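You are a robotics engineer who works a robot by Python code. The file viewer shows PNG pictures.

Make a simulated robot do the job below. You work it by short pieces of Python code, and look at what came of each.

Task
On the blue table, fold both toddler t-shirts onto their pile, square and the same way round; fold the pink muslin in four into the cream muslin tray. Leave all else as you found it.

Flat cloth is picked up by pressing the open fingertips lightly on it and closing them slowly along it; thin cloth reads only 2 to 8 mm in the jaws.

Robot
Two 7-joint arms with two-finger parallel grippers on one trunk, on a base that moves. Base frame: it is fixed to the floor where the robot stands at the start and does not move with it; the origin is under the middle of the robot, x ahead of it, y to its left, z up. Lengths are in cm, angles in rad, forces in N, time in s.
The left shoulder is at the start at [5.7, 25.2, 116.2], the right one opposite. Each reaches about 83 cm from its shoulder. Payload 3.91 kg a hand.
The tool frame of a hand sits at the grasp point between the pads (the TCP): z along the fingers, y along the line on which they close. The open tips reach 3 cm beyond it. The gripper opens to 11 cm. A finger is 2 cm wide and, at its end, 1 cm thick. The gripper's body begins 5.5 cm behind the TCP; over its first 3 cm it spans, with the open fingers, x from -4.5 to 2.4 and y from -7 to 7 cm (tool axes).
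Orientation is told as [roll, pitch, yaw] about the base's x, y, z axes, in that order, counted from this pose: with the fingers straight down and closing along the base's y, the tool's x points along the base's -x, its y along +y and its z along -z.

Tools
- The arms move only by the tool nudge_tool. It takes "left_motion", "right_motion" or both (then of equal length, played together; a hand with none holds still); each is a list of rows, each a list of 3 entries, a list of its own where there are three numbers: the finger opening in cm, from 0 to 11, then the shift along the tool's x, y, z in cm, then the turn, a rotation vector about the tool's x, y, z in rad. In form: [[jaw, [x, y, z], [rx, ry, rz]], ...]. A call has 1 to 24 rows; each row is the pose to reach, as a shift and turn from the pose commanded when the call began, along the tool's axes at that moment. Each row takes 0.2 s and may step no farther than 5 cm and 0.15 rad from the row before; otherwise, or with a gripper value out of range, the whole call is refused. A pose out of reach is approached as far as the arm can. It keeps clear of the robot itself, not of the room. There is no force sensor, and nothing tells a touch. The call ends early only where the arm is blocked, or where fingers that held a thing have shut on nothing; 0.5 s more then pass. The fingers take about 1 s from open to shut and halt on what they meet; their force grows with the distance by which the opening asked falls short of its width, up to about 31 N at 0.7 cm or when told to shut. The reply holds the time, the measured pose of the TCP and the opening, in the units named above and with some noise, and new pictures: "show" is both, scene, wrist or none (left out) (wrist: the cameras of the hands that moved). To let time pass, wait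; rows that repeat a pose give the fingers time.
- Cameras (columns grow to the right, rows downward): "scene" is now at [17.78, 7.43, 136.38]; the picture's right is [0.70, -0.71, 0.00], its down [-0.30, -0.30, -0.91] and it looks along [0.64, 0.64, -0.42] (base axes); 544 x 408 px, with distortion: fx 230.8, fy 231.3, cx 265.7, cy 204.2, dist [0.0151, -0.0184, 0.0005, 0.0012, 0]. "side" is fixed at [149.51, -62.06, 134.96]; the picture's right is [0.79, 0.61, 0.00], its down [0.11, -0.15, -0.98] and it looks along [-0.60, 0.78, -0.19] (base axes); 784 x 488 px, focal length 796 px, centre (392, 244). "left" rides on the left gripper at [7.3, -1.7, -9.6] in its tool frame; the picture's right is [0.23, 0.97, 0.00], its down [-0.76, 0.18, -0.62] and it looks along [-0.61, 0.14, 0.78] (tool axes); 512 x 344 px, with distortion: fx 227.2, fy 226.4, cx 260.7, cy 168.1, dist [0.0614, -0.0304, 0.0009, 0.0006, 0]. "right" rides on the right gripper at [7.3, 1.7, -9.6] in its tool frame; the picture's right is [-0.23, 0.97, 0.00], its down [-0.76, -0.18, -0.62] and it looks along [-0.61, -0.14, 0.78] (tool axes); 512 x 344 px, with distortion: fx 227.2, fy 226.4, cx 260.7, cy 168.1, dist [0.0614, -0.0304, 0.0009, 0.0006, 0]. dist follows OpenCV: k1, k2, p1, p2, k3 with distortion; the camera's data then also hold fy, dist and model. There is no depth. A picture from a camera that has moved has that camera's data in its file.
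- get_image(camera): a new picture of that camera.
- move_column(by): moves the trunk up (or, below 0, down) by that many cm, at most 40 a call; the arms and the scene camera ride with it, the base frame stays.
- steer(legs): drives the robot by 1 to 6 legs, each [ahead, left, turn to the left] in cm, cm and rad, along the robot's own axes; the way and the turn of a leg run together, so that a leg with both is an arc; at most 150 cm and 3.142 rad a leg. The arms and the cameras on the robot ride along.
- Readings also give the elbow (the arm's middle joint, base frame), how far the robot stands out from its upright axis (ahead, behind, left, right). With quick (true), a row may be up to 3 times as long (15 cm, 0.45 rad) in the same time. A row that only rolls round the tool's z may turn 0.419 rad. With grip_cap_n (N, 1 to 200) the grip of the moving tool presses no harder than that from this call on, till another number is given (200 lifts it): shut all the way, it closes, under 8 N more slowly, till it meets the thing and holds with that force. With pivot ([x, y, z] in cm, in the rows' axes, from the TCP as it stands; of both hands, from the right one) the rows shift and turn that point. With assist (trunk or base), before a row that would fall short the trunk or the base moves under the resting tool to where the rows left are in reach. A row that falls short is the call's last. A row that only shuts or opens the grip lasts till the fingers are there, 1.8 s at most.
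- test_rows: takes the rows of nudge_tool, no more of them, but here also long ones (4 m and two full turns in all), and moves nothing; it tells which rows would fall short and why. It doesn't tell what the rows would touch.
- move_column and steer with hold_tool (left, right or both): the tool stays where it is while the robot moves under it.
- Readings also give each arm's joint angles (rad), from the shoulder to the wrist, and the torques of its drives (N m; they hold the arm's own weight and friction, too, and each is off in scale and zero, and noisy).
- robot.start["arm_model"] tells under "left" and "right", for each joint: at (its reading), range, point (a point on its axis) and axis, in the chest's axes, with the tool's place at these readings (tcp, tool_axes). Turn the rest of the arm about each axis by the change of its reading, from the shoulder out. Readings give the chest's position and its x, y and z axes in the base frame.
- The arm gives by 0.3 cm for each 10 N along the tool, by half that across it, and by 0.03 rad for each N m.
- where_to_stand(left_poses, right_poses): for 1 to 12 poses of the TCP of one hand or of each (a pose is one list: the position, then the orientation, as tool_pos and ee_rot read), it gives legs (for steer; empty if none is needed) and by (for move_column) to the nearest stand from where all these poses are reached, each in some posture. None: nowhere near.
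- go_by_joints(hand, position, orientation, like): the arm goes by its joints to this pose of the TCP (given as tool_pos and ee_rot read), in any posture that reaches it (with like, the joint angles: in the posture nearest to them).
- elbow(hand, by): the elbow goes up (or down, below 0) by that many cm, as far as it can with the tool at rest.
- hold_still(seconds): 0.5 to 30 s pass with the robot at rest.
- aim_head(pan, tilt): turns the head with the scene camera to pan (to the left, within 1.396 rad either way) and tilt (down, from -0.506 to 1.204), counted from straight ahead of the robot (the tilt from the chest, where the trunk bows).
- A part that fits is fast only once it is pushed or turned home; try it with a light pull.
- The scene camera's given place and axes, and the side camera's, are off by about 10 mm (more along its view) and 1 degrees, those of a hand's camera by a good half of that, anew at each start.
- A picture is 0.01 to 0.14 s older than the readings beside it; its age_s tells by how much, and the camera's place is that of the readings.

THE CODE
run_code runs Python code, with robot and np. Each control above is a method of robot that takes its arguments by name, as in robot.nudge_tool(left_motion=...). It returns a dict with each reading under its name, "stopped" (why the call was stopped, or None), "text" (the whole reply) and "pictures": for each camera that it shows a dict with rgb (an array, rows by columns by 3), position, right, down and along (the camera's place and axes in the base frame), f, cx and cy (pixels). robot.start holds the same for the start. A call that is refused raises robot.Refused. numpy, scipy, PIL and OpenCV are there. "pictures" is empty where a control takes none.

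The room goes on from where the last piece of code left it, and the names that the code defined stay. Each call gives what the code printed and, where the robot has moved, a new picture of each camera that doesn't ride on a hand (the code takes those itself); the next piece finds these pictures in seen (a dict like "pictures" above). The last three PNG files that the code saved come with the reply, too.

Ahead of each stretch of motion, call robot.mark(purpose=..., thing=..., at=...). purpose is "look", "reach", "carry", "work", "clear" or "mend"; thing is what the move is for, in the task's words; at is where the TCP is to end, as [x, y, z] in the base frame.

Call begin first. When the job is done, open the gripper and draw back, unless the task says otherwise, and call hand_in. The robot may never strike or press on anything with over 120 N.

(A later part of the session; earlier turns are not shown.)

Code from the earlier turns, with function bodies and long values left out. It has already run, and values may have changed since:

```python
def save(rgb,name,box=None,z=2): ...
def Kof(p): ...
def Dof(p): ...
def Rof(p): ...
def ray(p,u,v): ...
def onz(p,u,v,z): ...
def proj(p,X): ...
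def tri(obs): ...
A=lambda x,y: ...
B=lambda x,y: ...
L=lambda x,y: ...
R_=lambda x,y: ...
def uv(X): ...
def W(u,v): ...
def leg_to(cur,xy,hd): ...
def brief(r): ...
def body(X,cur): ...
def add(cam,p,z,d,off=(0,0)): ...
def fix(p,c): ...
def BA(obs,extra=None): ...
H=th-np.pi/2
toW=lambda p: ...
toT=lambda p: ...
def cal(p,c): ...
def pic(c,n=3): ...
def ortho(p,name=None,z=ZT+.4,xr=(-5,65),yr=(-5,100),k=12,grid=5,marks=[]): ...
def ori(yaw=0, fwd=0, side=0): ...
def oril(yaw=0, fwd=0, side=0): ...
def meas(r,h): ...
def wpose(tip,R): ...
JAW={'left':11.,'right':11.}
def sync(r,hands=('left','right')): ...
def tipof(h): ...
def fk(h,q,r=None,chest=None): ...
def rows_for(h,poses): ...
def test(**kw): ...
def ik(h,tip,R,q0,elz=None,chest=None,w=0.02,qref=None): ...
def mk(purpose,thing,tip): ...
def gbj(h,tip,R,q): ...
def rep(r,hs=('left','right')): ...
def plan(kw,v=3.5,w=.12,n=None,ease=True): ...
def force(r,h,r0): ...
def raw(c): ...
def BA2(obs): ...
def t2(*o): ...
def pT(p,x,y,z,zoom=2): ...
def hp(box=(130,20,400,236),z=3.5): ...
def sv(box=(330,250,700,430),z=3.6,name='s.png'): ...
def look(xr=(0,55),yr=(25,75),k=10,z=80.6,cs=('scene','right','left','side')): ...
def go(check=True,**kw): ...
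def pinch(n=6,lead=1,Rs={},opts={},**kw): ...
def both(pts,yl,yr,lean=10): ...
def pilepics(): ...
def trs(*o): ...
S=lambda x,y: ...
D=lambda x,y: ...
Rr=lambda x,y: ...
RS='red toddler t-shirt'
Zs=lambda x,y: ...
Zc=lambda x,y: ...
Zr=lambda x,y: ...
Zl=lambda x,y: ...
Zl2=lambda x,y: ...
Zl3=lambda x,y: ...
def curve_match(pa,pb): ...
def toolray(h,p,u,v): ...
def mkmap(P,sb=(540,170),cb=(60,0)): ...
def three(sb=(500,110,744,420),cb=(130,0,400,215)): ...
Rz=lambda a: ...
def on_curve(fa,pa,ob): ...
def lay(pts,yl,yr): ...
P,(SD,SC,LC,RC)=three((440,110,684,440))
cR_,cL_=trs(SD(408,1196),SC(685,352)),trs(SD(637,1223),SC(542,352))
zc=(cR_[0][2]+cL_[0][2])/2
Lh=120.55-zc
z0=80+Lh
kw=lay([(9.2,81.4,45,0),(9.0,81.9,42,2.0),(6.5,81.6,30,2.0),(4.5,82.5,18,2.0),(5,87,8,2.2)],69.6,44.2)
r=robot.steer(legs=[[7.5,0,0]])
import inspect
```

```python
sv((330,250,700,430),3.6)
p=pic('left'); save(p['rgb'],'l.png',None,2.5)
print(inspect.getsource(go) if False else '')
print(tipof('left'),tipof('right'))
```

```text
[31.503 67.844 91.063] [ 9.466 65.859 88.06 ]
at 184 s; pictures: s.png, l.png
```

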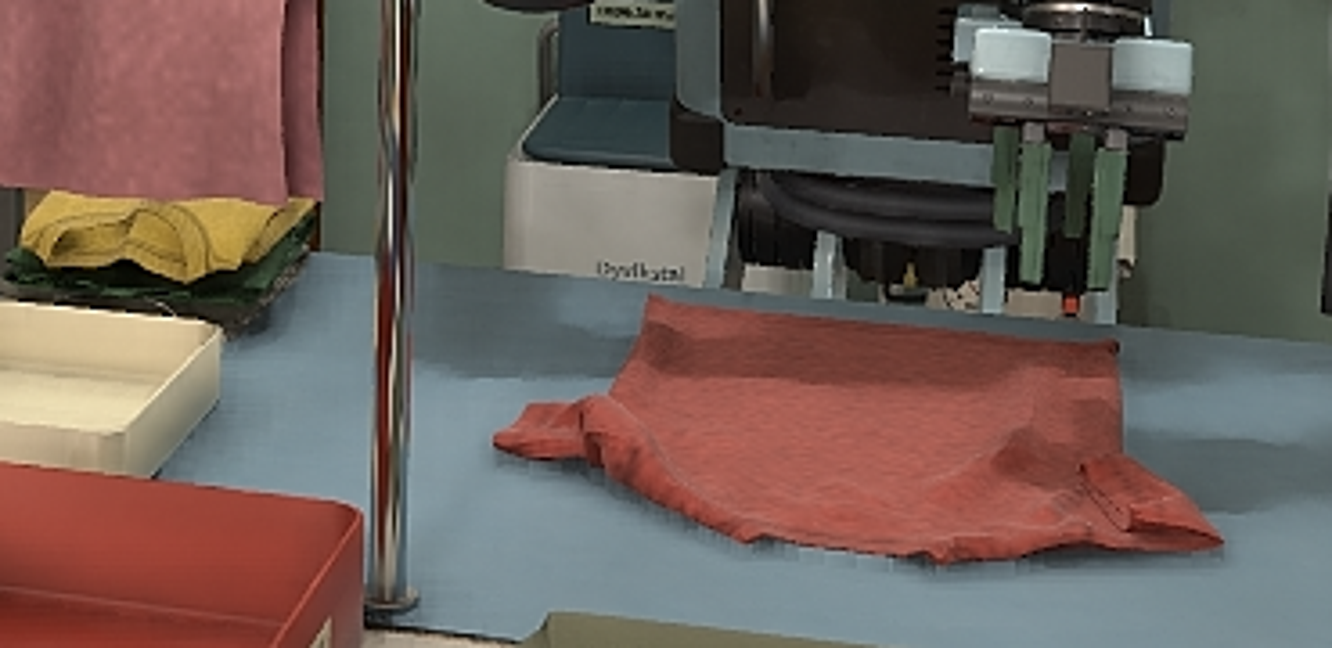

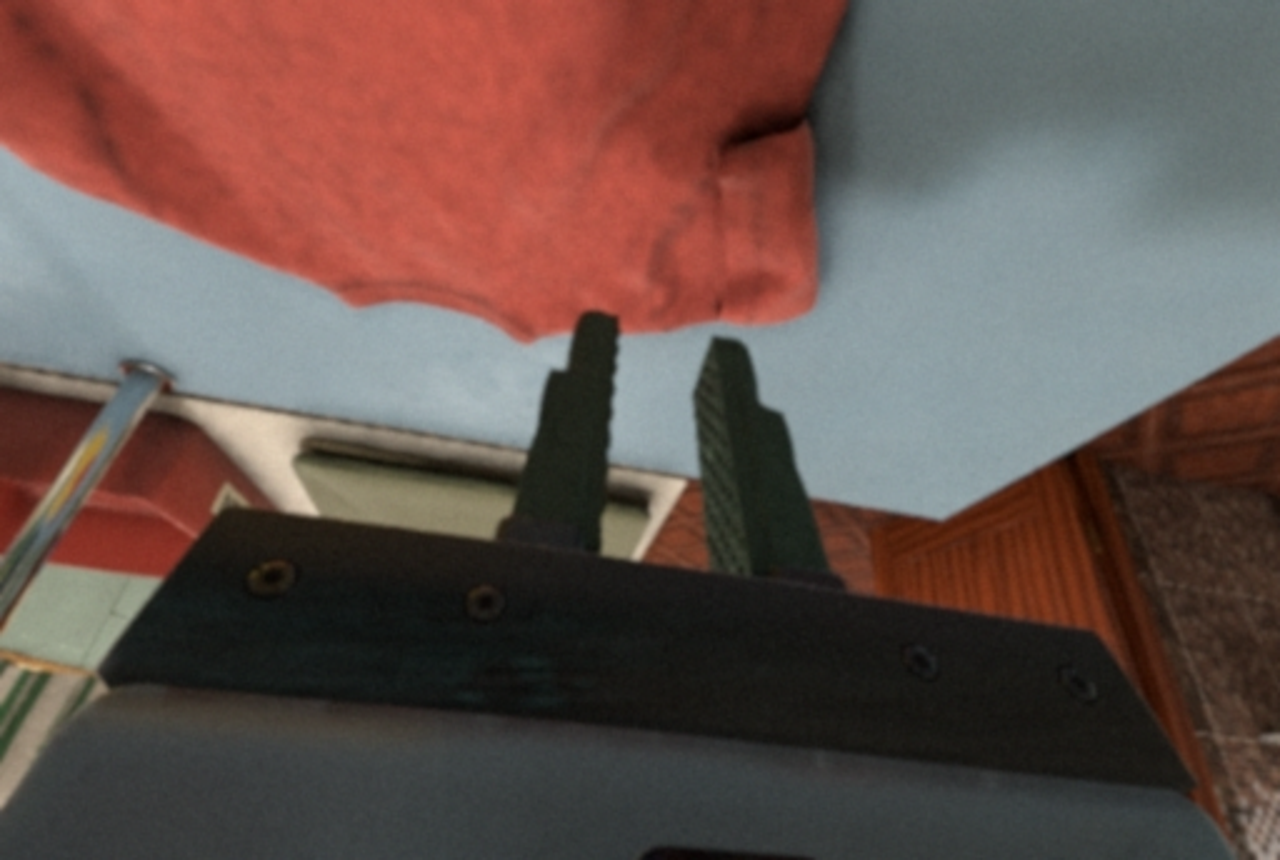

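```python
pl=pic('left'); ps=pic('side')
L=lambda u,v:(pl,u/2.5,v/2.5)
S_=lambda u,v:(ps,330+u/3.6,250+v/3.6)
for nm,a,b in [('cuff near',(720,148),(1082,463)),('cuff far',(720,320),(1128,528)),('fold near',(810,122),(1125,455)),('fold far',(815,305),(1222,542)),('collar L',(528,342),(940,561)),('collar R',(355,306),(750,543))]:
    print(nm,trs(L(*a),S_(*b)))
print(tipof('left'),JAW)
```

```text
cuff near (array([31.8, 68.9, 81.2]), [0.5, 0.5])
cuff far (array([40.2, 71.2, 81.2]), [0.8, 0.8])
fold near (array([29.9, 71.2, 81.4]), [0.7, 0.7])
fold far (array([38.6, 75.7, 80.5]), [0.7, 0.7])
collar L (array([46.2, 62.1, 80.4]), [0.6, 0.6])
collar R (array([46.4, 52.8, 80.2]), [0.5, 0.5])
[31.503 67.844 91.063] {'left': np.float64(2.2), 'right': np.float64(3.0)}
at 184 s; pictures: none, as the robot has not moved
```

```python
mk('reach',RS,(36.3,71.9,80.65))
r=go(left=[((35.6,71.7,84.0),oril(15,20),3.2),((36.3,71.9,80.65),oril(15,20),3.2)],
     right=[((8.8,69.7,83.0),ori(0),3.0),((8.8,69.7,79.9),ori(0),3.0)],n=[4,4])
hp()
```

```text
left tip [36.36 71.88 80.82] err [ 0.06 -0.02  0.17] rot [0.005 0.002 0.002] jaw 3.19 q [ 1.92  0.49 -1.92  1.63  1.11 -1.18  1.59] elb [ 16.  95. 113.]
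right tip [ 8.81 69.7  80.15] err [0.01 0.   0.25] rot [ 0.  0. -0.] jaw 2.91 q [ 1.59 -0.15 -1.68  1.68  1.17 -1.57  1.84] elb [ 14.  39. 103.]
t 186.0 stopped None ["left joints allow a turn about the tool's z of: [4.712, -2.269]", "right joints allow a turn about the tool's z of: [1.396, -4.887]"]
at 186 s; pictures: scene, side, h.png
```

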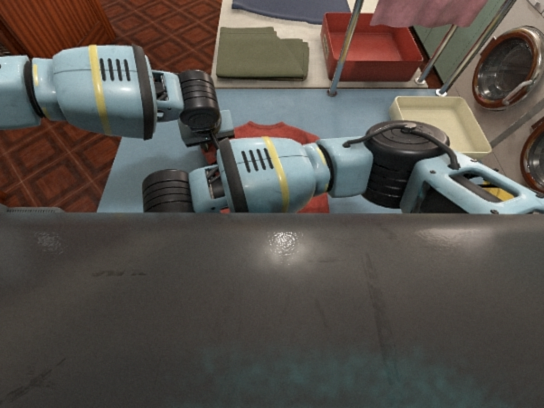

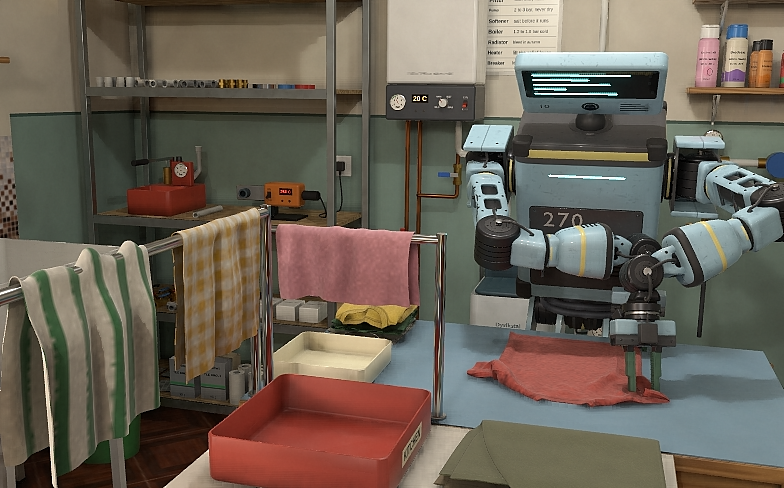

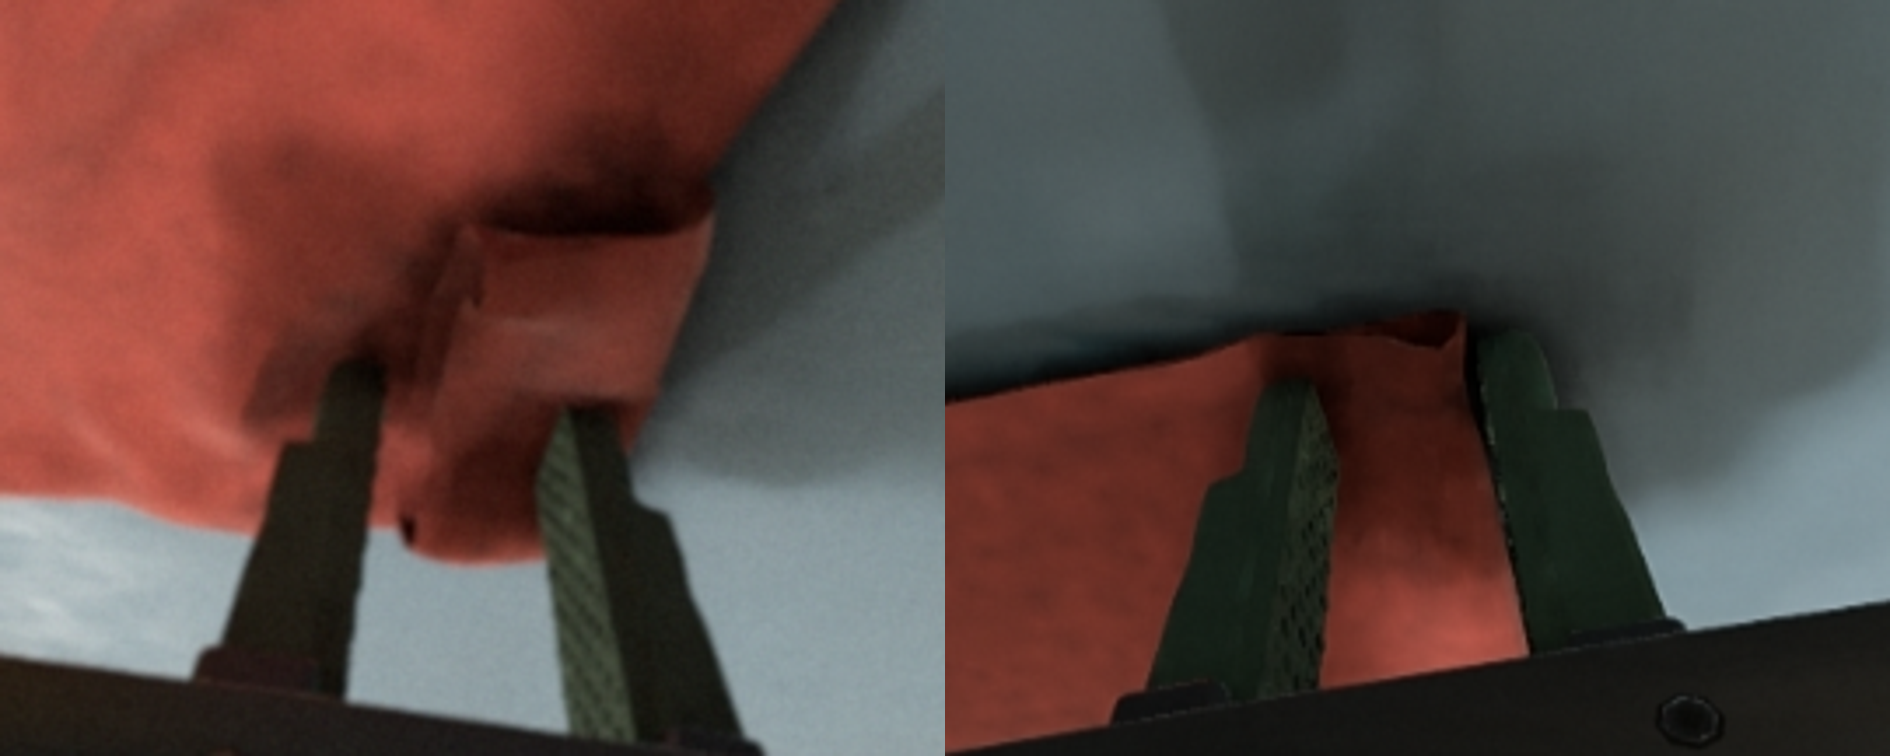

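```python
mk('reach',RS,(36.05,72.8,80.75))
r=pinch(n=6,left=(36.05,72.8,80.75),right=(8.8,68.5,79.9))
hp()
```

```text
left tip [36.09 72.77 80.8 ] err [ 0.04 -0.03  0.05] rot [0.003 0.001 0.001] jaw 0.28 q [ 1.92  0.52 -1.92  1.66  1.09 -1.18  1.59] elb [ 15.  96. 113.]
right tip [ 8.83 68.63 80.17] err [0.03 0.13 0.27] rot [ 0.003 -0.004  0.006] jaw 0.31 q [ 1.59 -0.11 -1.68  1.72  1.16 -1.58  1.84] elb [ 14.  38. 103.]
t 187.7 stopped None ["left joints allow a turn about the tool's z of: [4.712, -2.269]", "right joints allow a turn about the tool's z of: [1.396, -4.887]"]
at 188 s; pictures: scene, side, h.png
```

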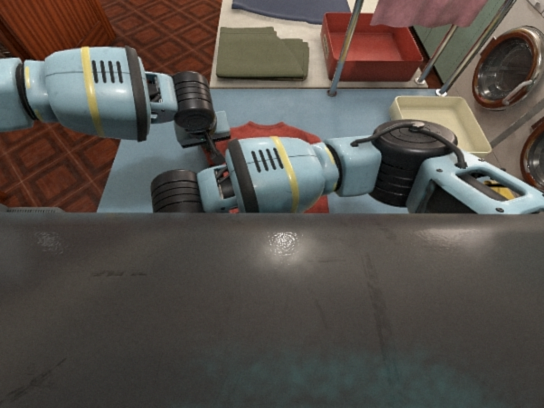

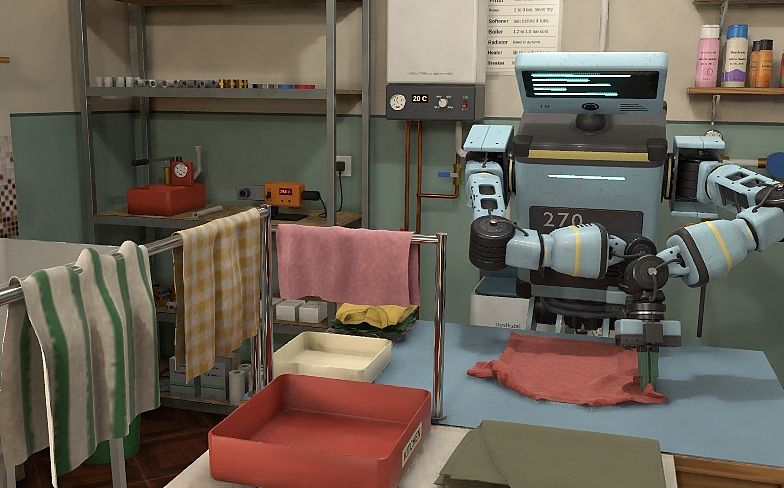

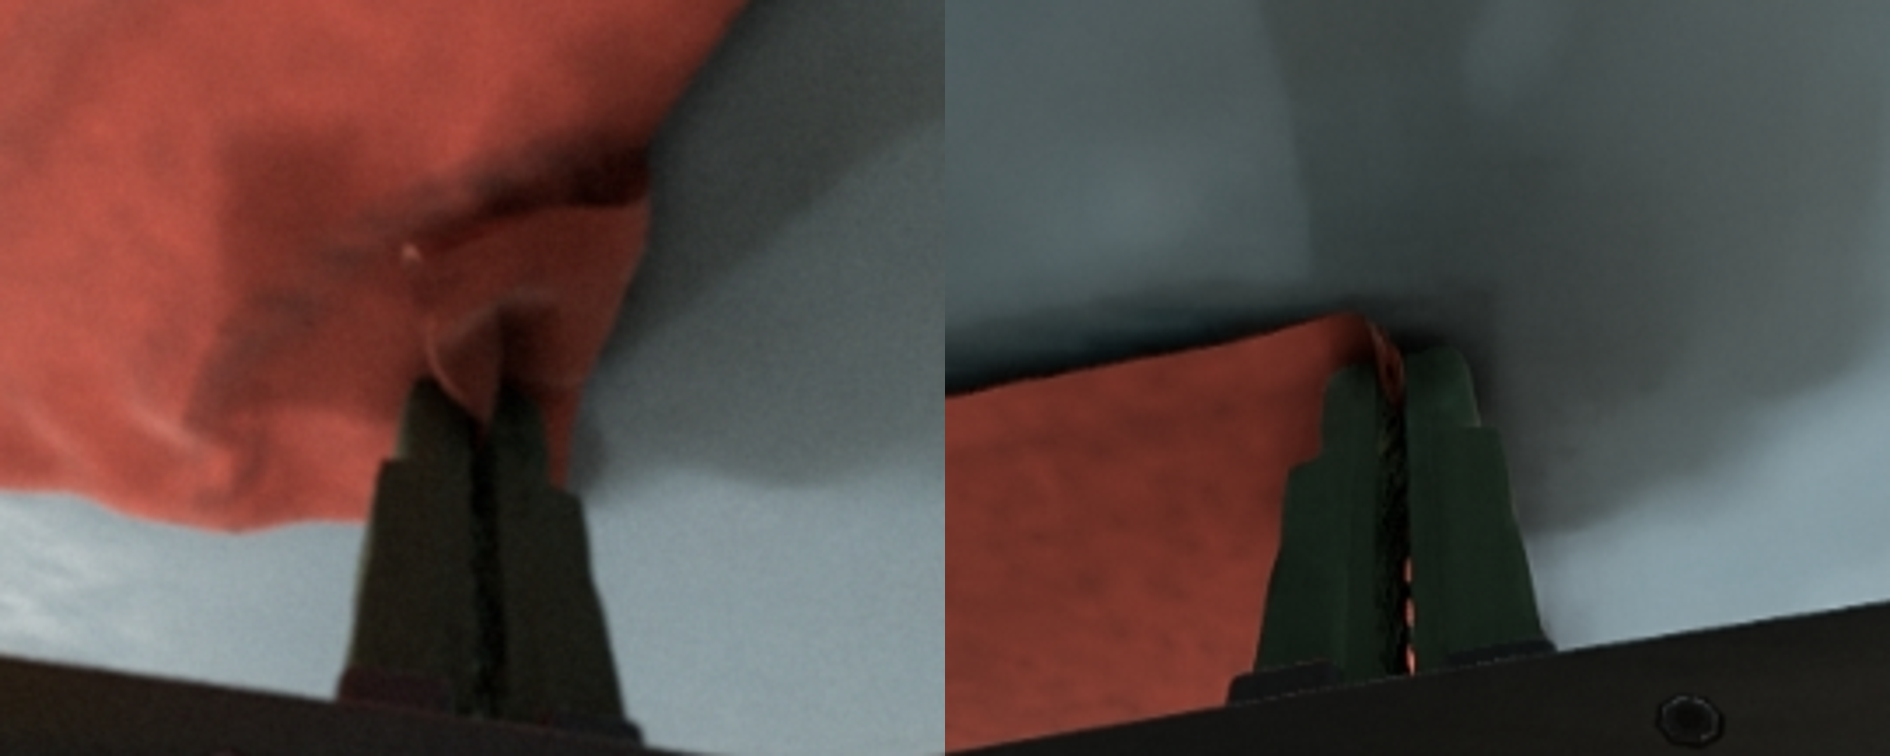

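```python
mk('work',RS,(34.8,75.0,86.5))
r=go(left=[((35.6,74.2,83.3),oril(6,20),0),((34.8,75.0,86.5),oril(-5,20),0)],
     right=[((8.8,68.5,80.9),ori(0),0),((8.8,68.0,82.0),ori(0),0)],n=[2,3])
sv((450,280,720,430),4.5); hp()
```

```text
left tip [34.91 74.99 86.46] err [ 0.11 -0.01 -0.04] rot [ 0.001 -0.     0.002] jaw 0.28 q [ 2.06  0.69 -1.93  1.83  1.2  -1.1   1.19] elb [ 13. 101. 117.]
right tip [ 8.79 68.09 82.01] err [-0.01  0.09  0.01] rot [ 0.    -0.002  0.005] jaw 0.31 q [ 1.62 -0.1  -1.64  1.77  1.19 -1.61  1.86] elb [ 15.  38. 104.]
t 189.8 stopped None ["left joints allow a turn about the tool's z of: [4.363, -1.92]", "right joints allow a turn about the tool's z of: [1.396, -4.887]"]
at 190 s; pictures: scene, side, s.png, h.png
```

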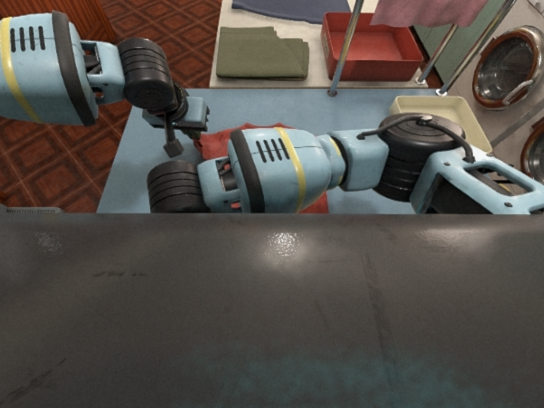

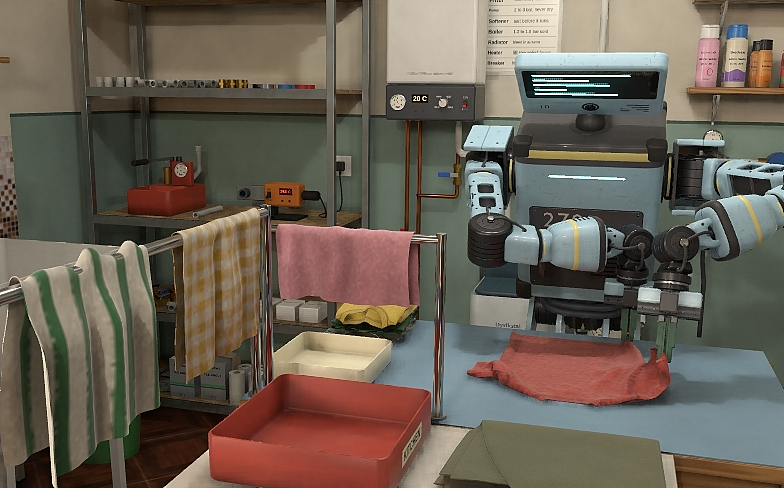

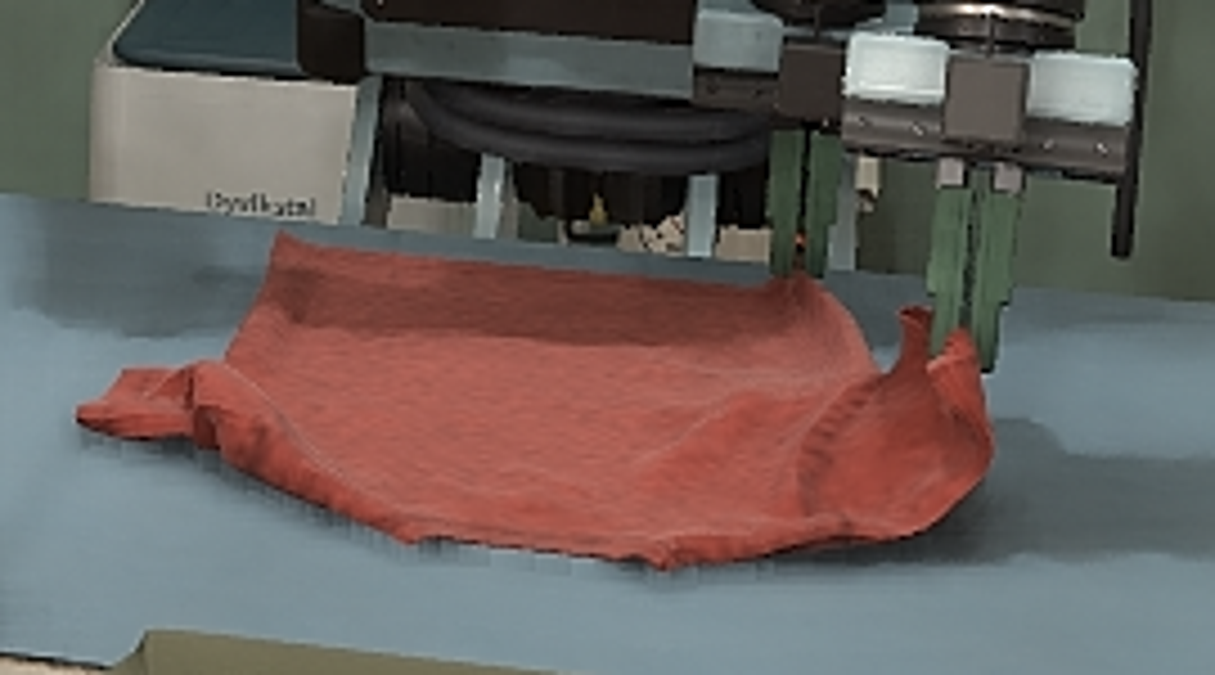

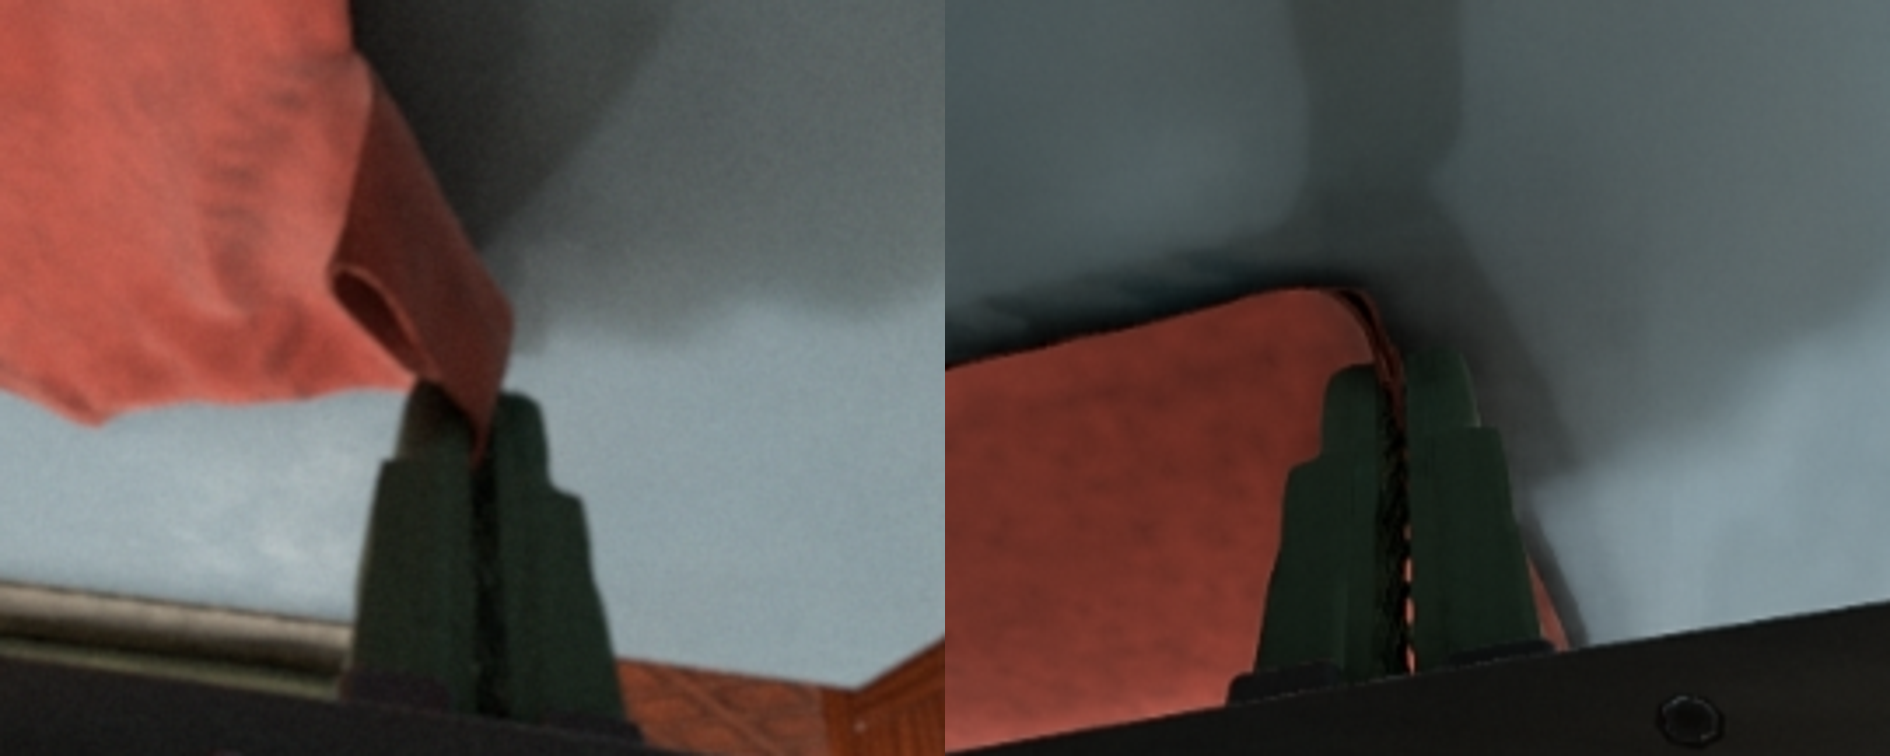

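```python
mk('work',RS,(34.2,54.8,82.8))
Lp=[((34.5,71.5,89.3),ori(-10,20,4),0),((34.3,66,90.2),ori(-14,20,10),0),((34.2,60,88.2),ori(-17,20,16),0),((34.2,56.2,84.8),ori(-20,20,21),0),((34.2,54.8,82.8),ori(-20,20,24),0)]
Rp=[((8.8,67,83.0),ori(0,0,8),0),((8.8,65.3,83.5),ori(0,0,18),0),((8.8,63.3,83.1),ori(0,0,28),0),((8.8,62.1,82.3),ori(0,0,37),0),((8.8,61.6,81.7),ori(0,0,42),0)]
r=go(left=Lp,right=Rp,n=[2,2,2,2,2])
sv((450,280,720,430),4.5); hp(); look((0,55),(30,85),12,80.8)
```

```text
left tip [34.27 54.74 82.76] err [ 0.07 -0.06 -0.04] rot [-0.002 -0.001  0.   ] jaw 0.28 q [ 1.96 -0.19 -2.02  1.15  1.29 -1.48  1.02] elb [ 17.  73. 114.]
right tip [ 8.78 61.57 81.66] err [-0.02 -0.03 -0.04] rot [-0.     0.005  0.001] jaw 0.31 q [ 1.35  0.58 -1.57  2.22  0.89 -0.88  1.63] elb [ 8. 16. 99.]
t 192.4 stopped None ["left joints allow a turn about the tool's z of: [4.014, -2.094]", "right joints allow a turn about the tool's z of: [2.269, -6.283]"]
at 193 s; pictures: scene, side, s.png, h.png, t.png
```

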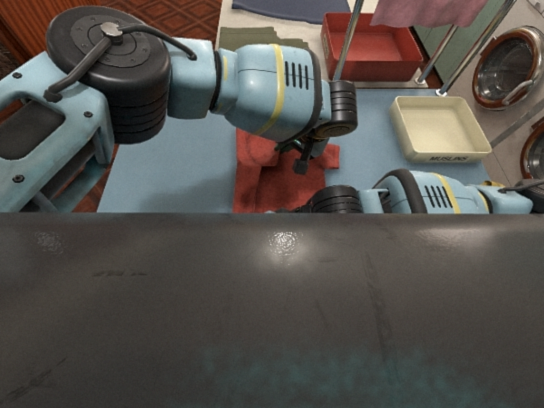

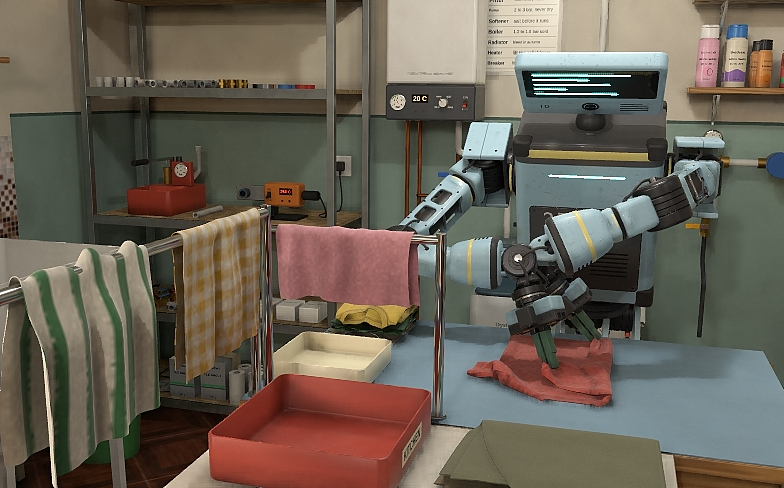

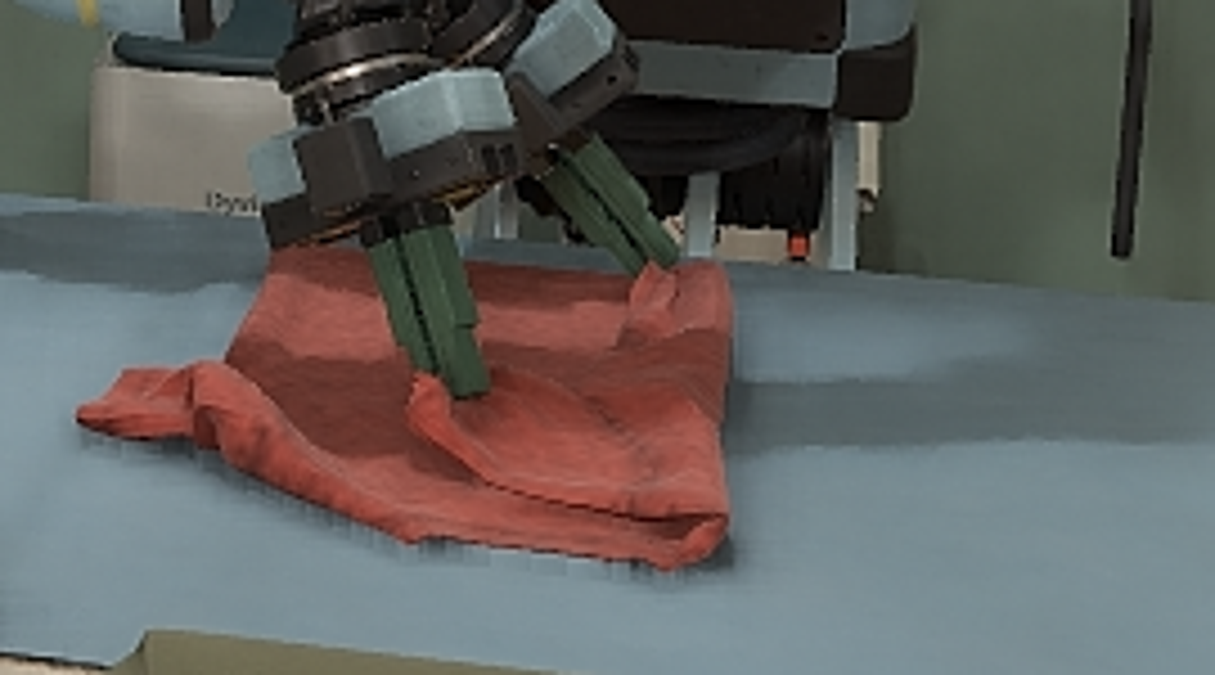

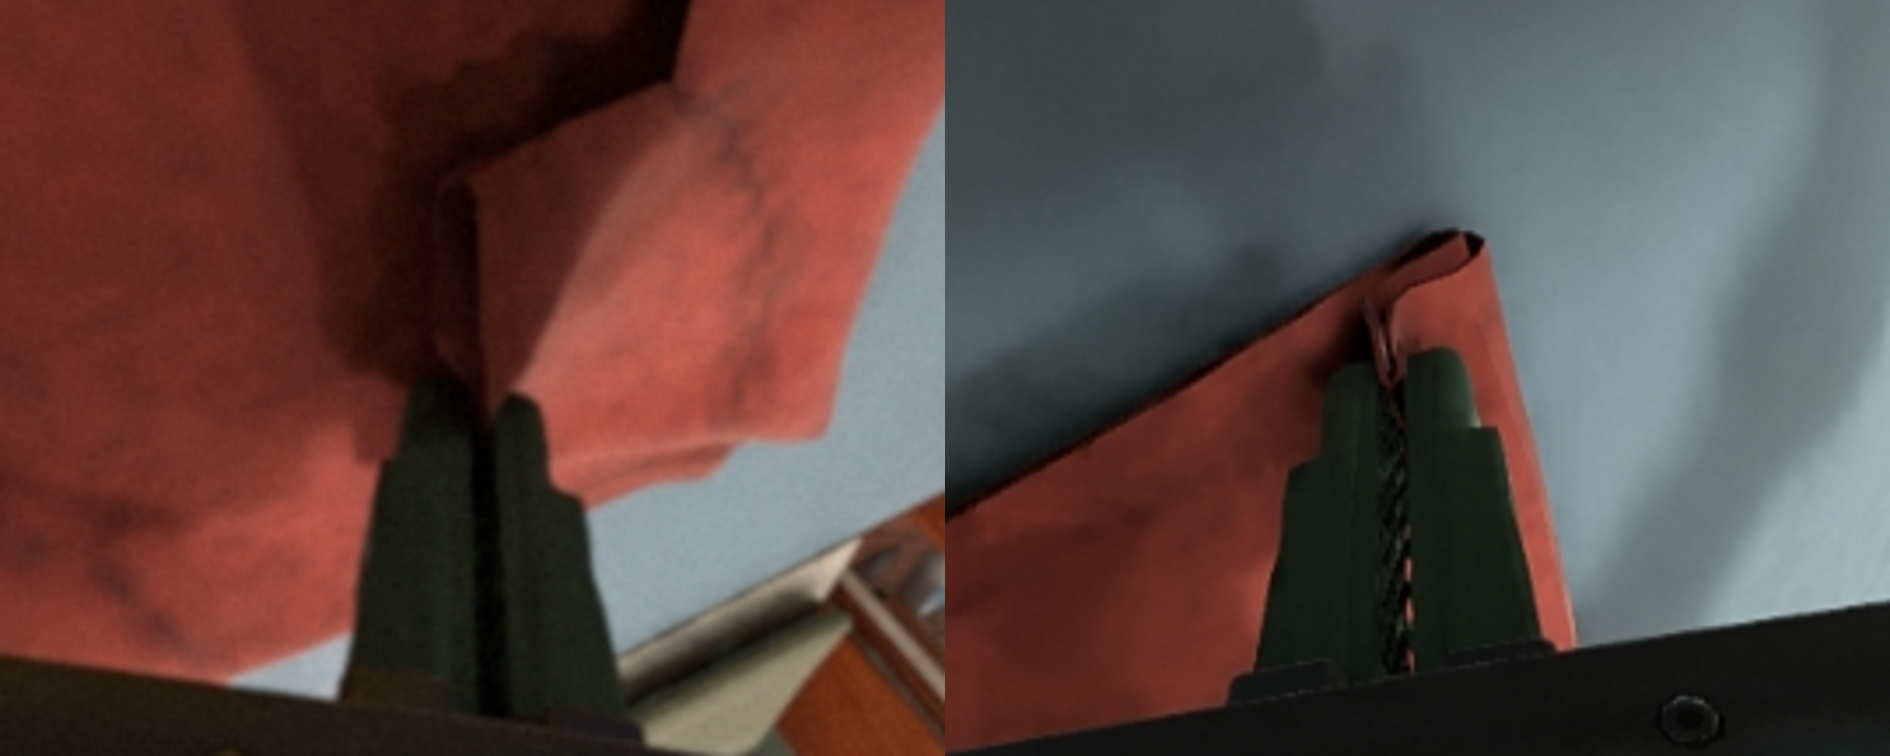

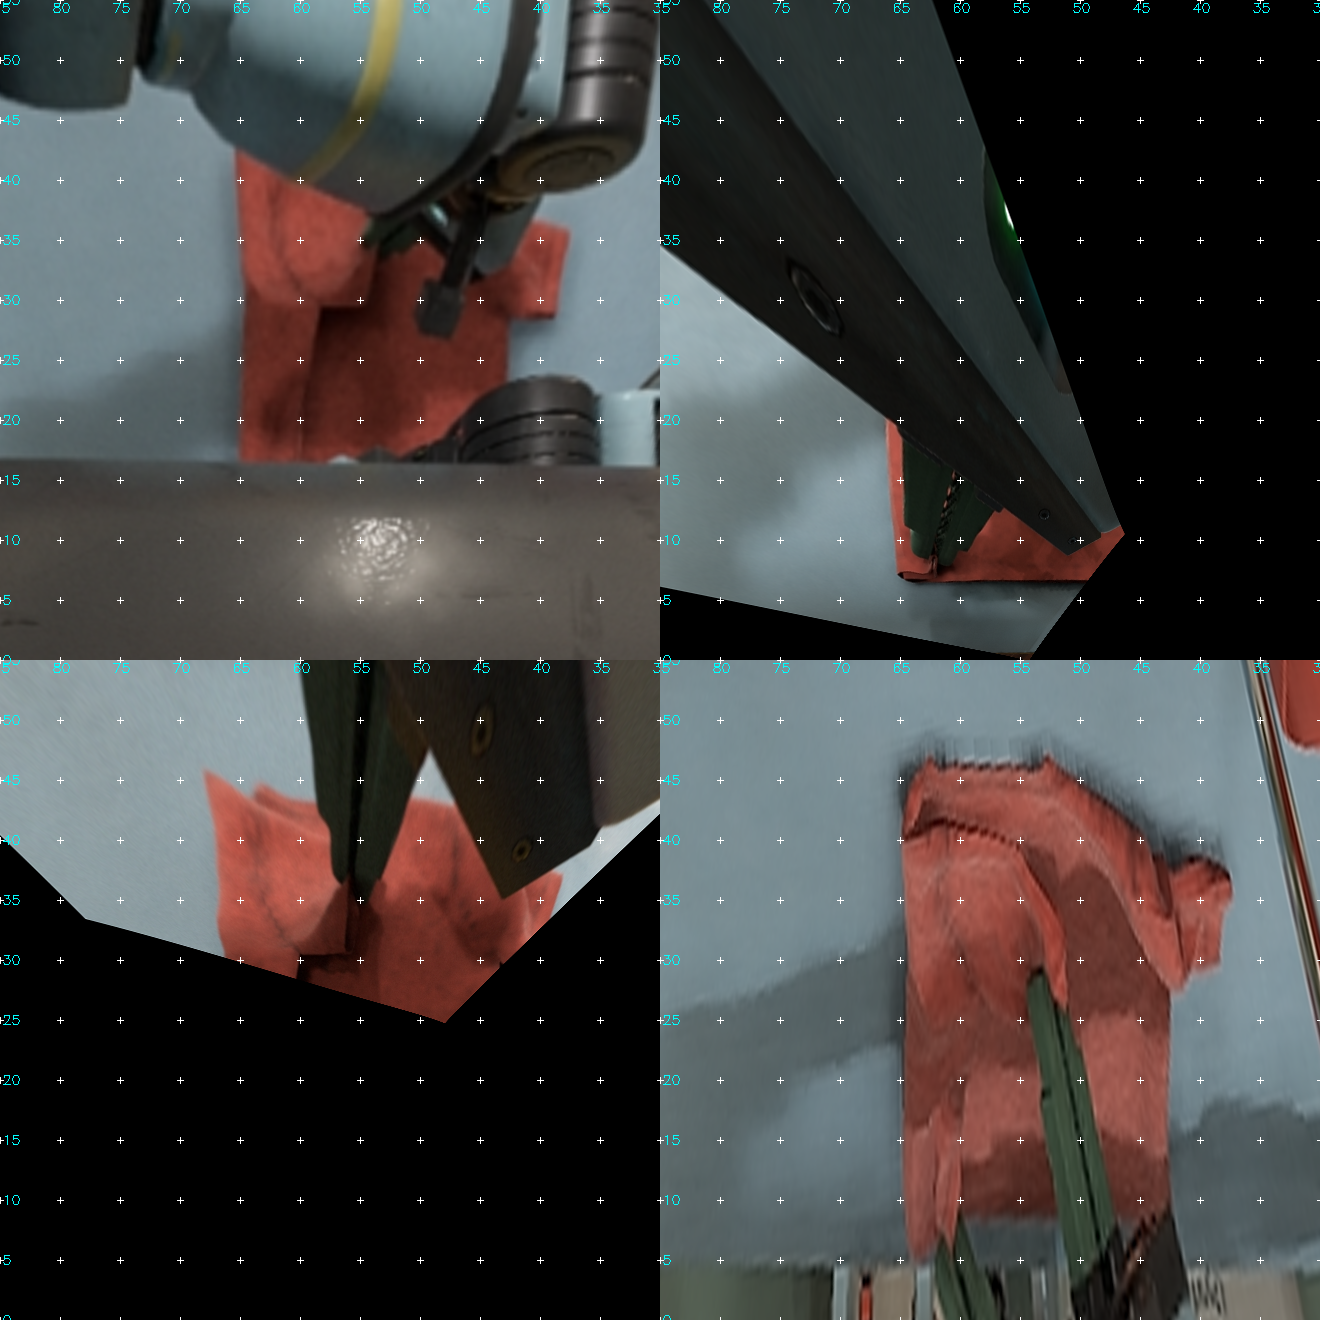

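```python
mk('clear',RS,(34.2,50.0,81.8))
Lp=[((34.2,54.4,82.5),ori(-18,20,20),2.2),((34.2,52.3,81.9),ori(-12,20,8),2.2),((34.2,50.0,81.8),ori(-6,20,0),2.2),((33,50.5,86),ori(0,20,0),2.4)]
Rp=[((8.8,61.3,81.8),ori(0,0,34),2.2),((8.8,59.4,81.4),ori(0,0,16),2.2),((8.8,57.2,81.3),ori(0,0,2),2.2),((9,50,86),ori(0,0,0),2.4)]
Lq=[((28,60,90),ori(0,14),2.6),((17,60,90),ori(0,5),2.8),((10.5,50,88),ori(0),3),((8.8,45.2,86),ori(0),3)]
Rq=[((13,36,89),ori(0,6),3),((27,33.5,89),ori(0,16),3.5),((31,38,88),ori(0,20),4),((31.5,39.5,87),ori(0,20),4)]
r=go(left=Lp,right=Rp,n=[2,3,3,3],dry=True)
r=go(left=Lp,right=Rp,n=[2,3,3,3],quiet=True)
mk('reach',RS,(31.5,39.5,87))
r=go(left=Lq,right=Rq,n=[4,4,4,3])
sv((450,280,720,430),4.5); look((0,55),(25,80),12,80.8)
```

```text
11 rows: every row is in reach
left tip [ 8.89 45.17 85.98] err [ 0.09 -0.03 -0.02] rot [ 0.002  0.004 -0.   ] jaw 3.11 q [ 1.93 -0.14 -1.77  1.78  1.47 -1.4   1.95] elb [ 17.  74. 114.]
right tip [31.47 39.53 86.97] err [-0.03  0.03 -0.03] rot [ 0.004  0.    -0.   ] jaw 4.12 q [ 1.76  0.72 -1.55  1.94  1.03 -1.39  1.25] elb [ 10.  12. 110.]
t 198.9 stopped None ["left joints allow a turn about the tool's z of: [4.887, -1.047]", "right joints allow a turn about the tool's z of: [2.443, -4.538]"]
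at 199 s; pictures: scene, side, s.png, t.png
```

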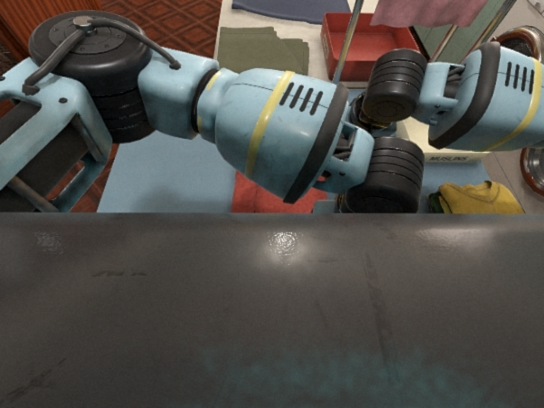

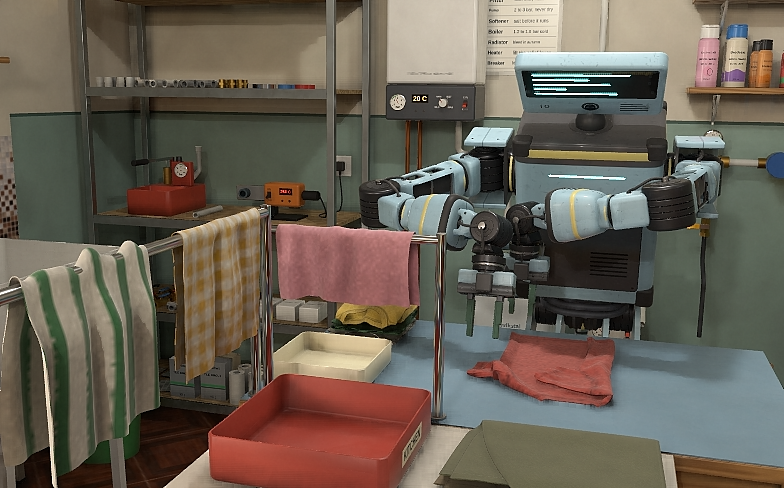

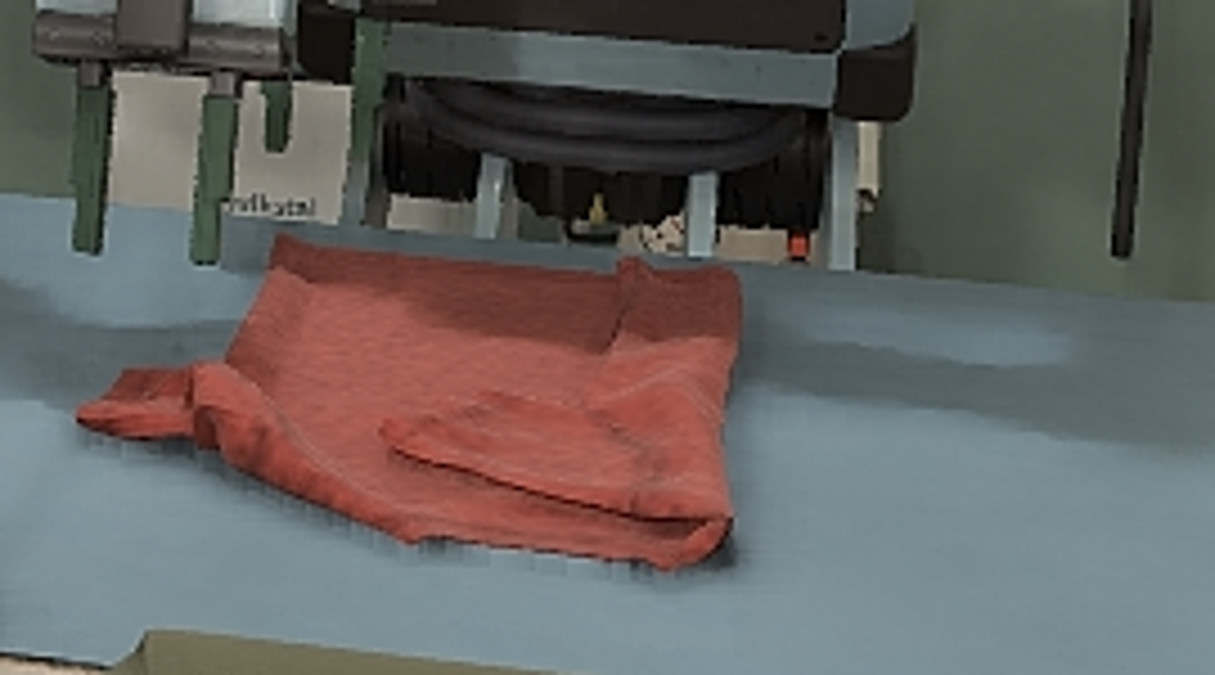

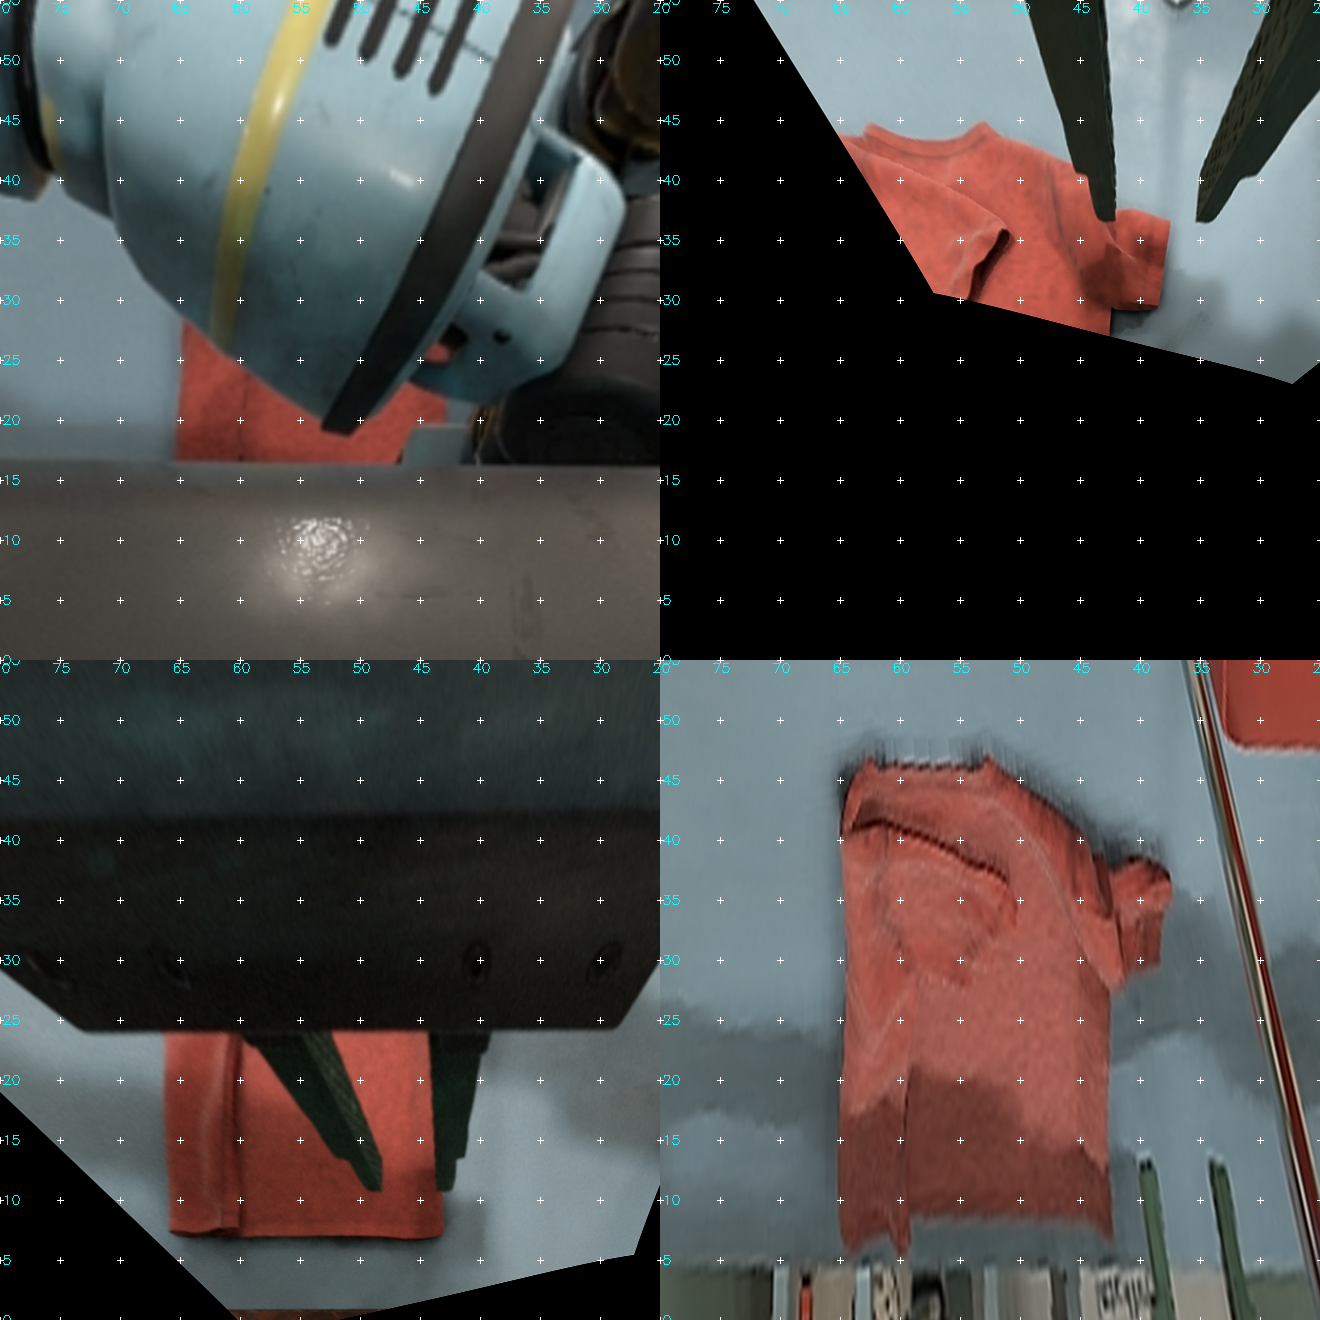

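```python
pr=pic('right'); pl=pic('left')
a=ortho(pr,None,80.5,(24,46),(33,55),32,grid=2); b=ortho(pl,None,80.3,(2,24),(36,58),32,grid=2)
from PIL import Image
Image.fromarray(np.hstack([np.array(a),np.array(b)])).save('t.png')
hp()
```

```text
at 199 s; pictures: t.png, h.png
```

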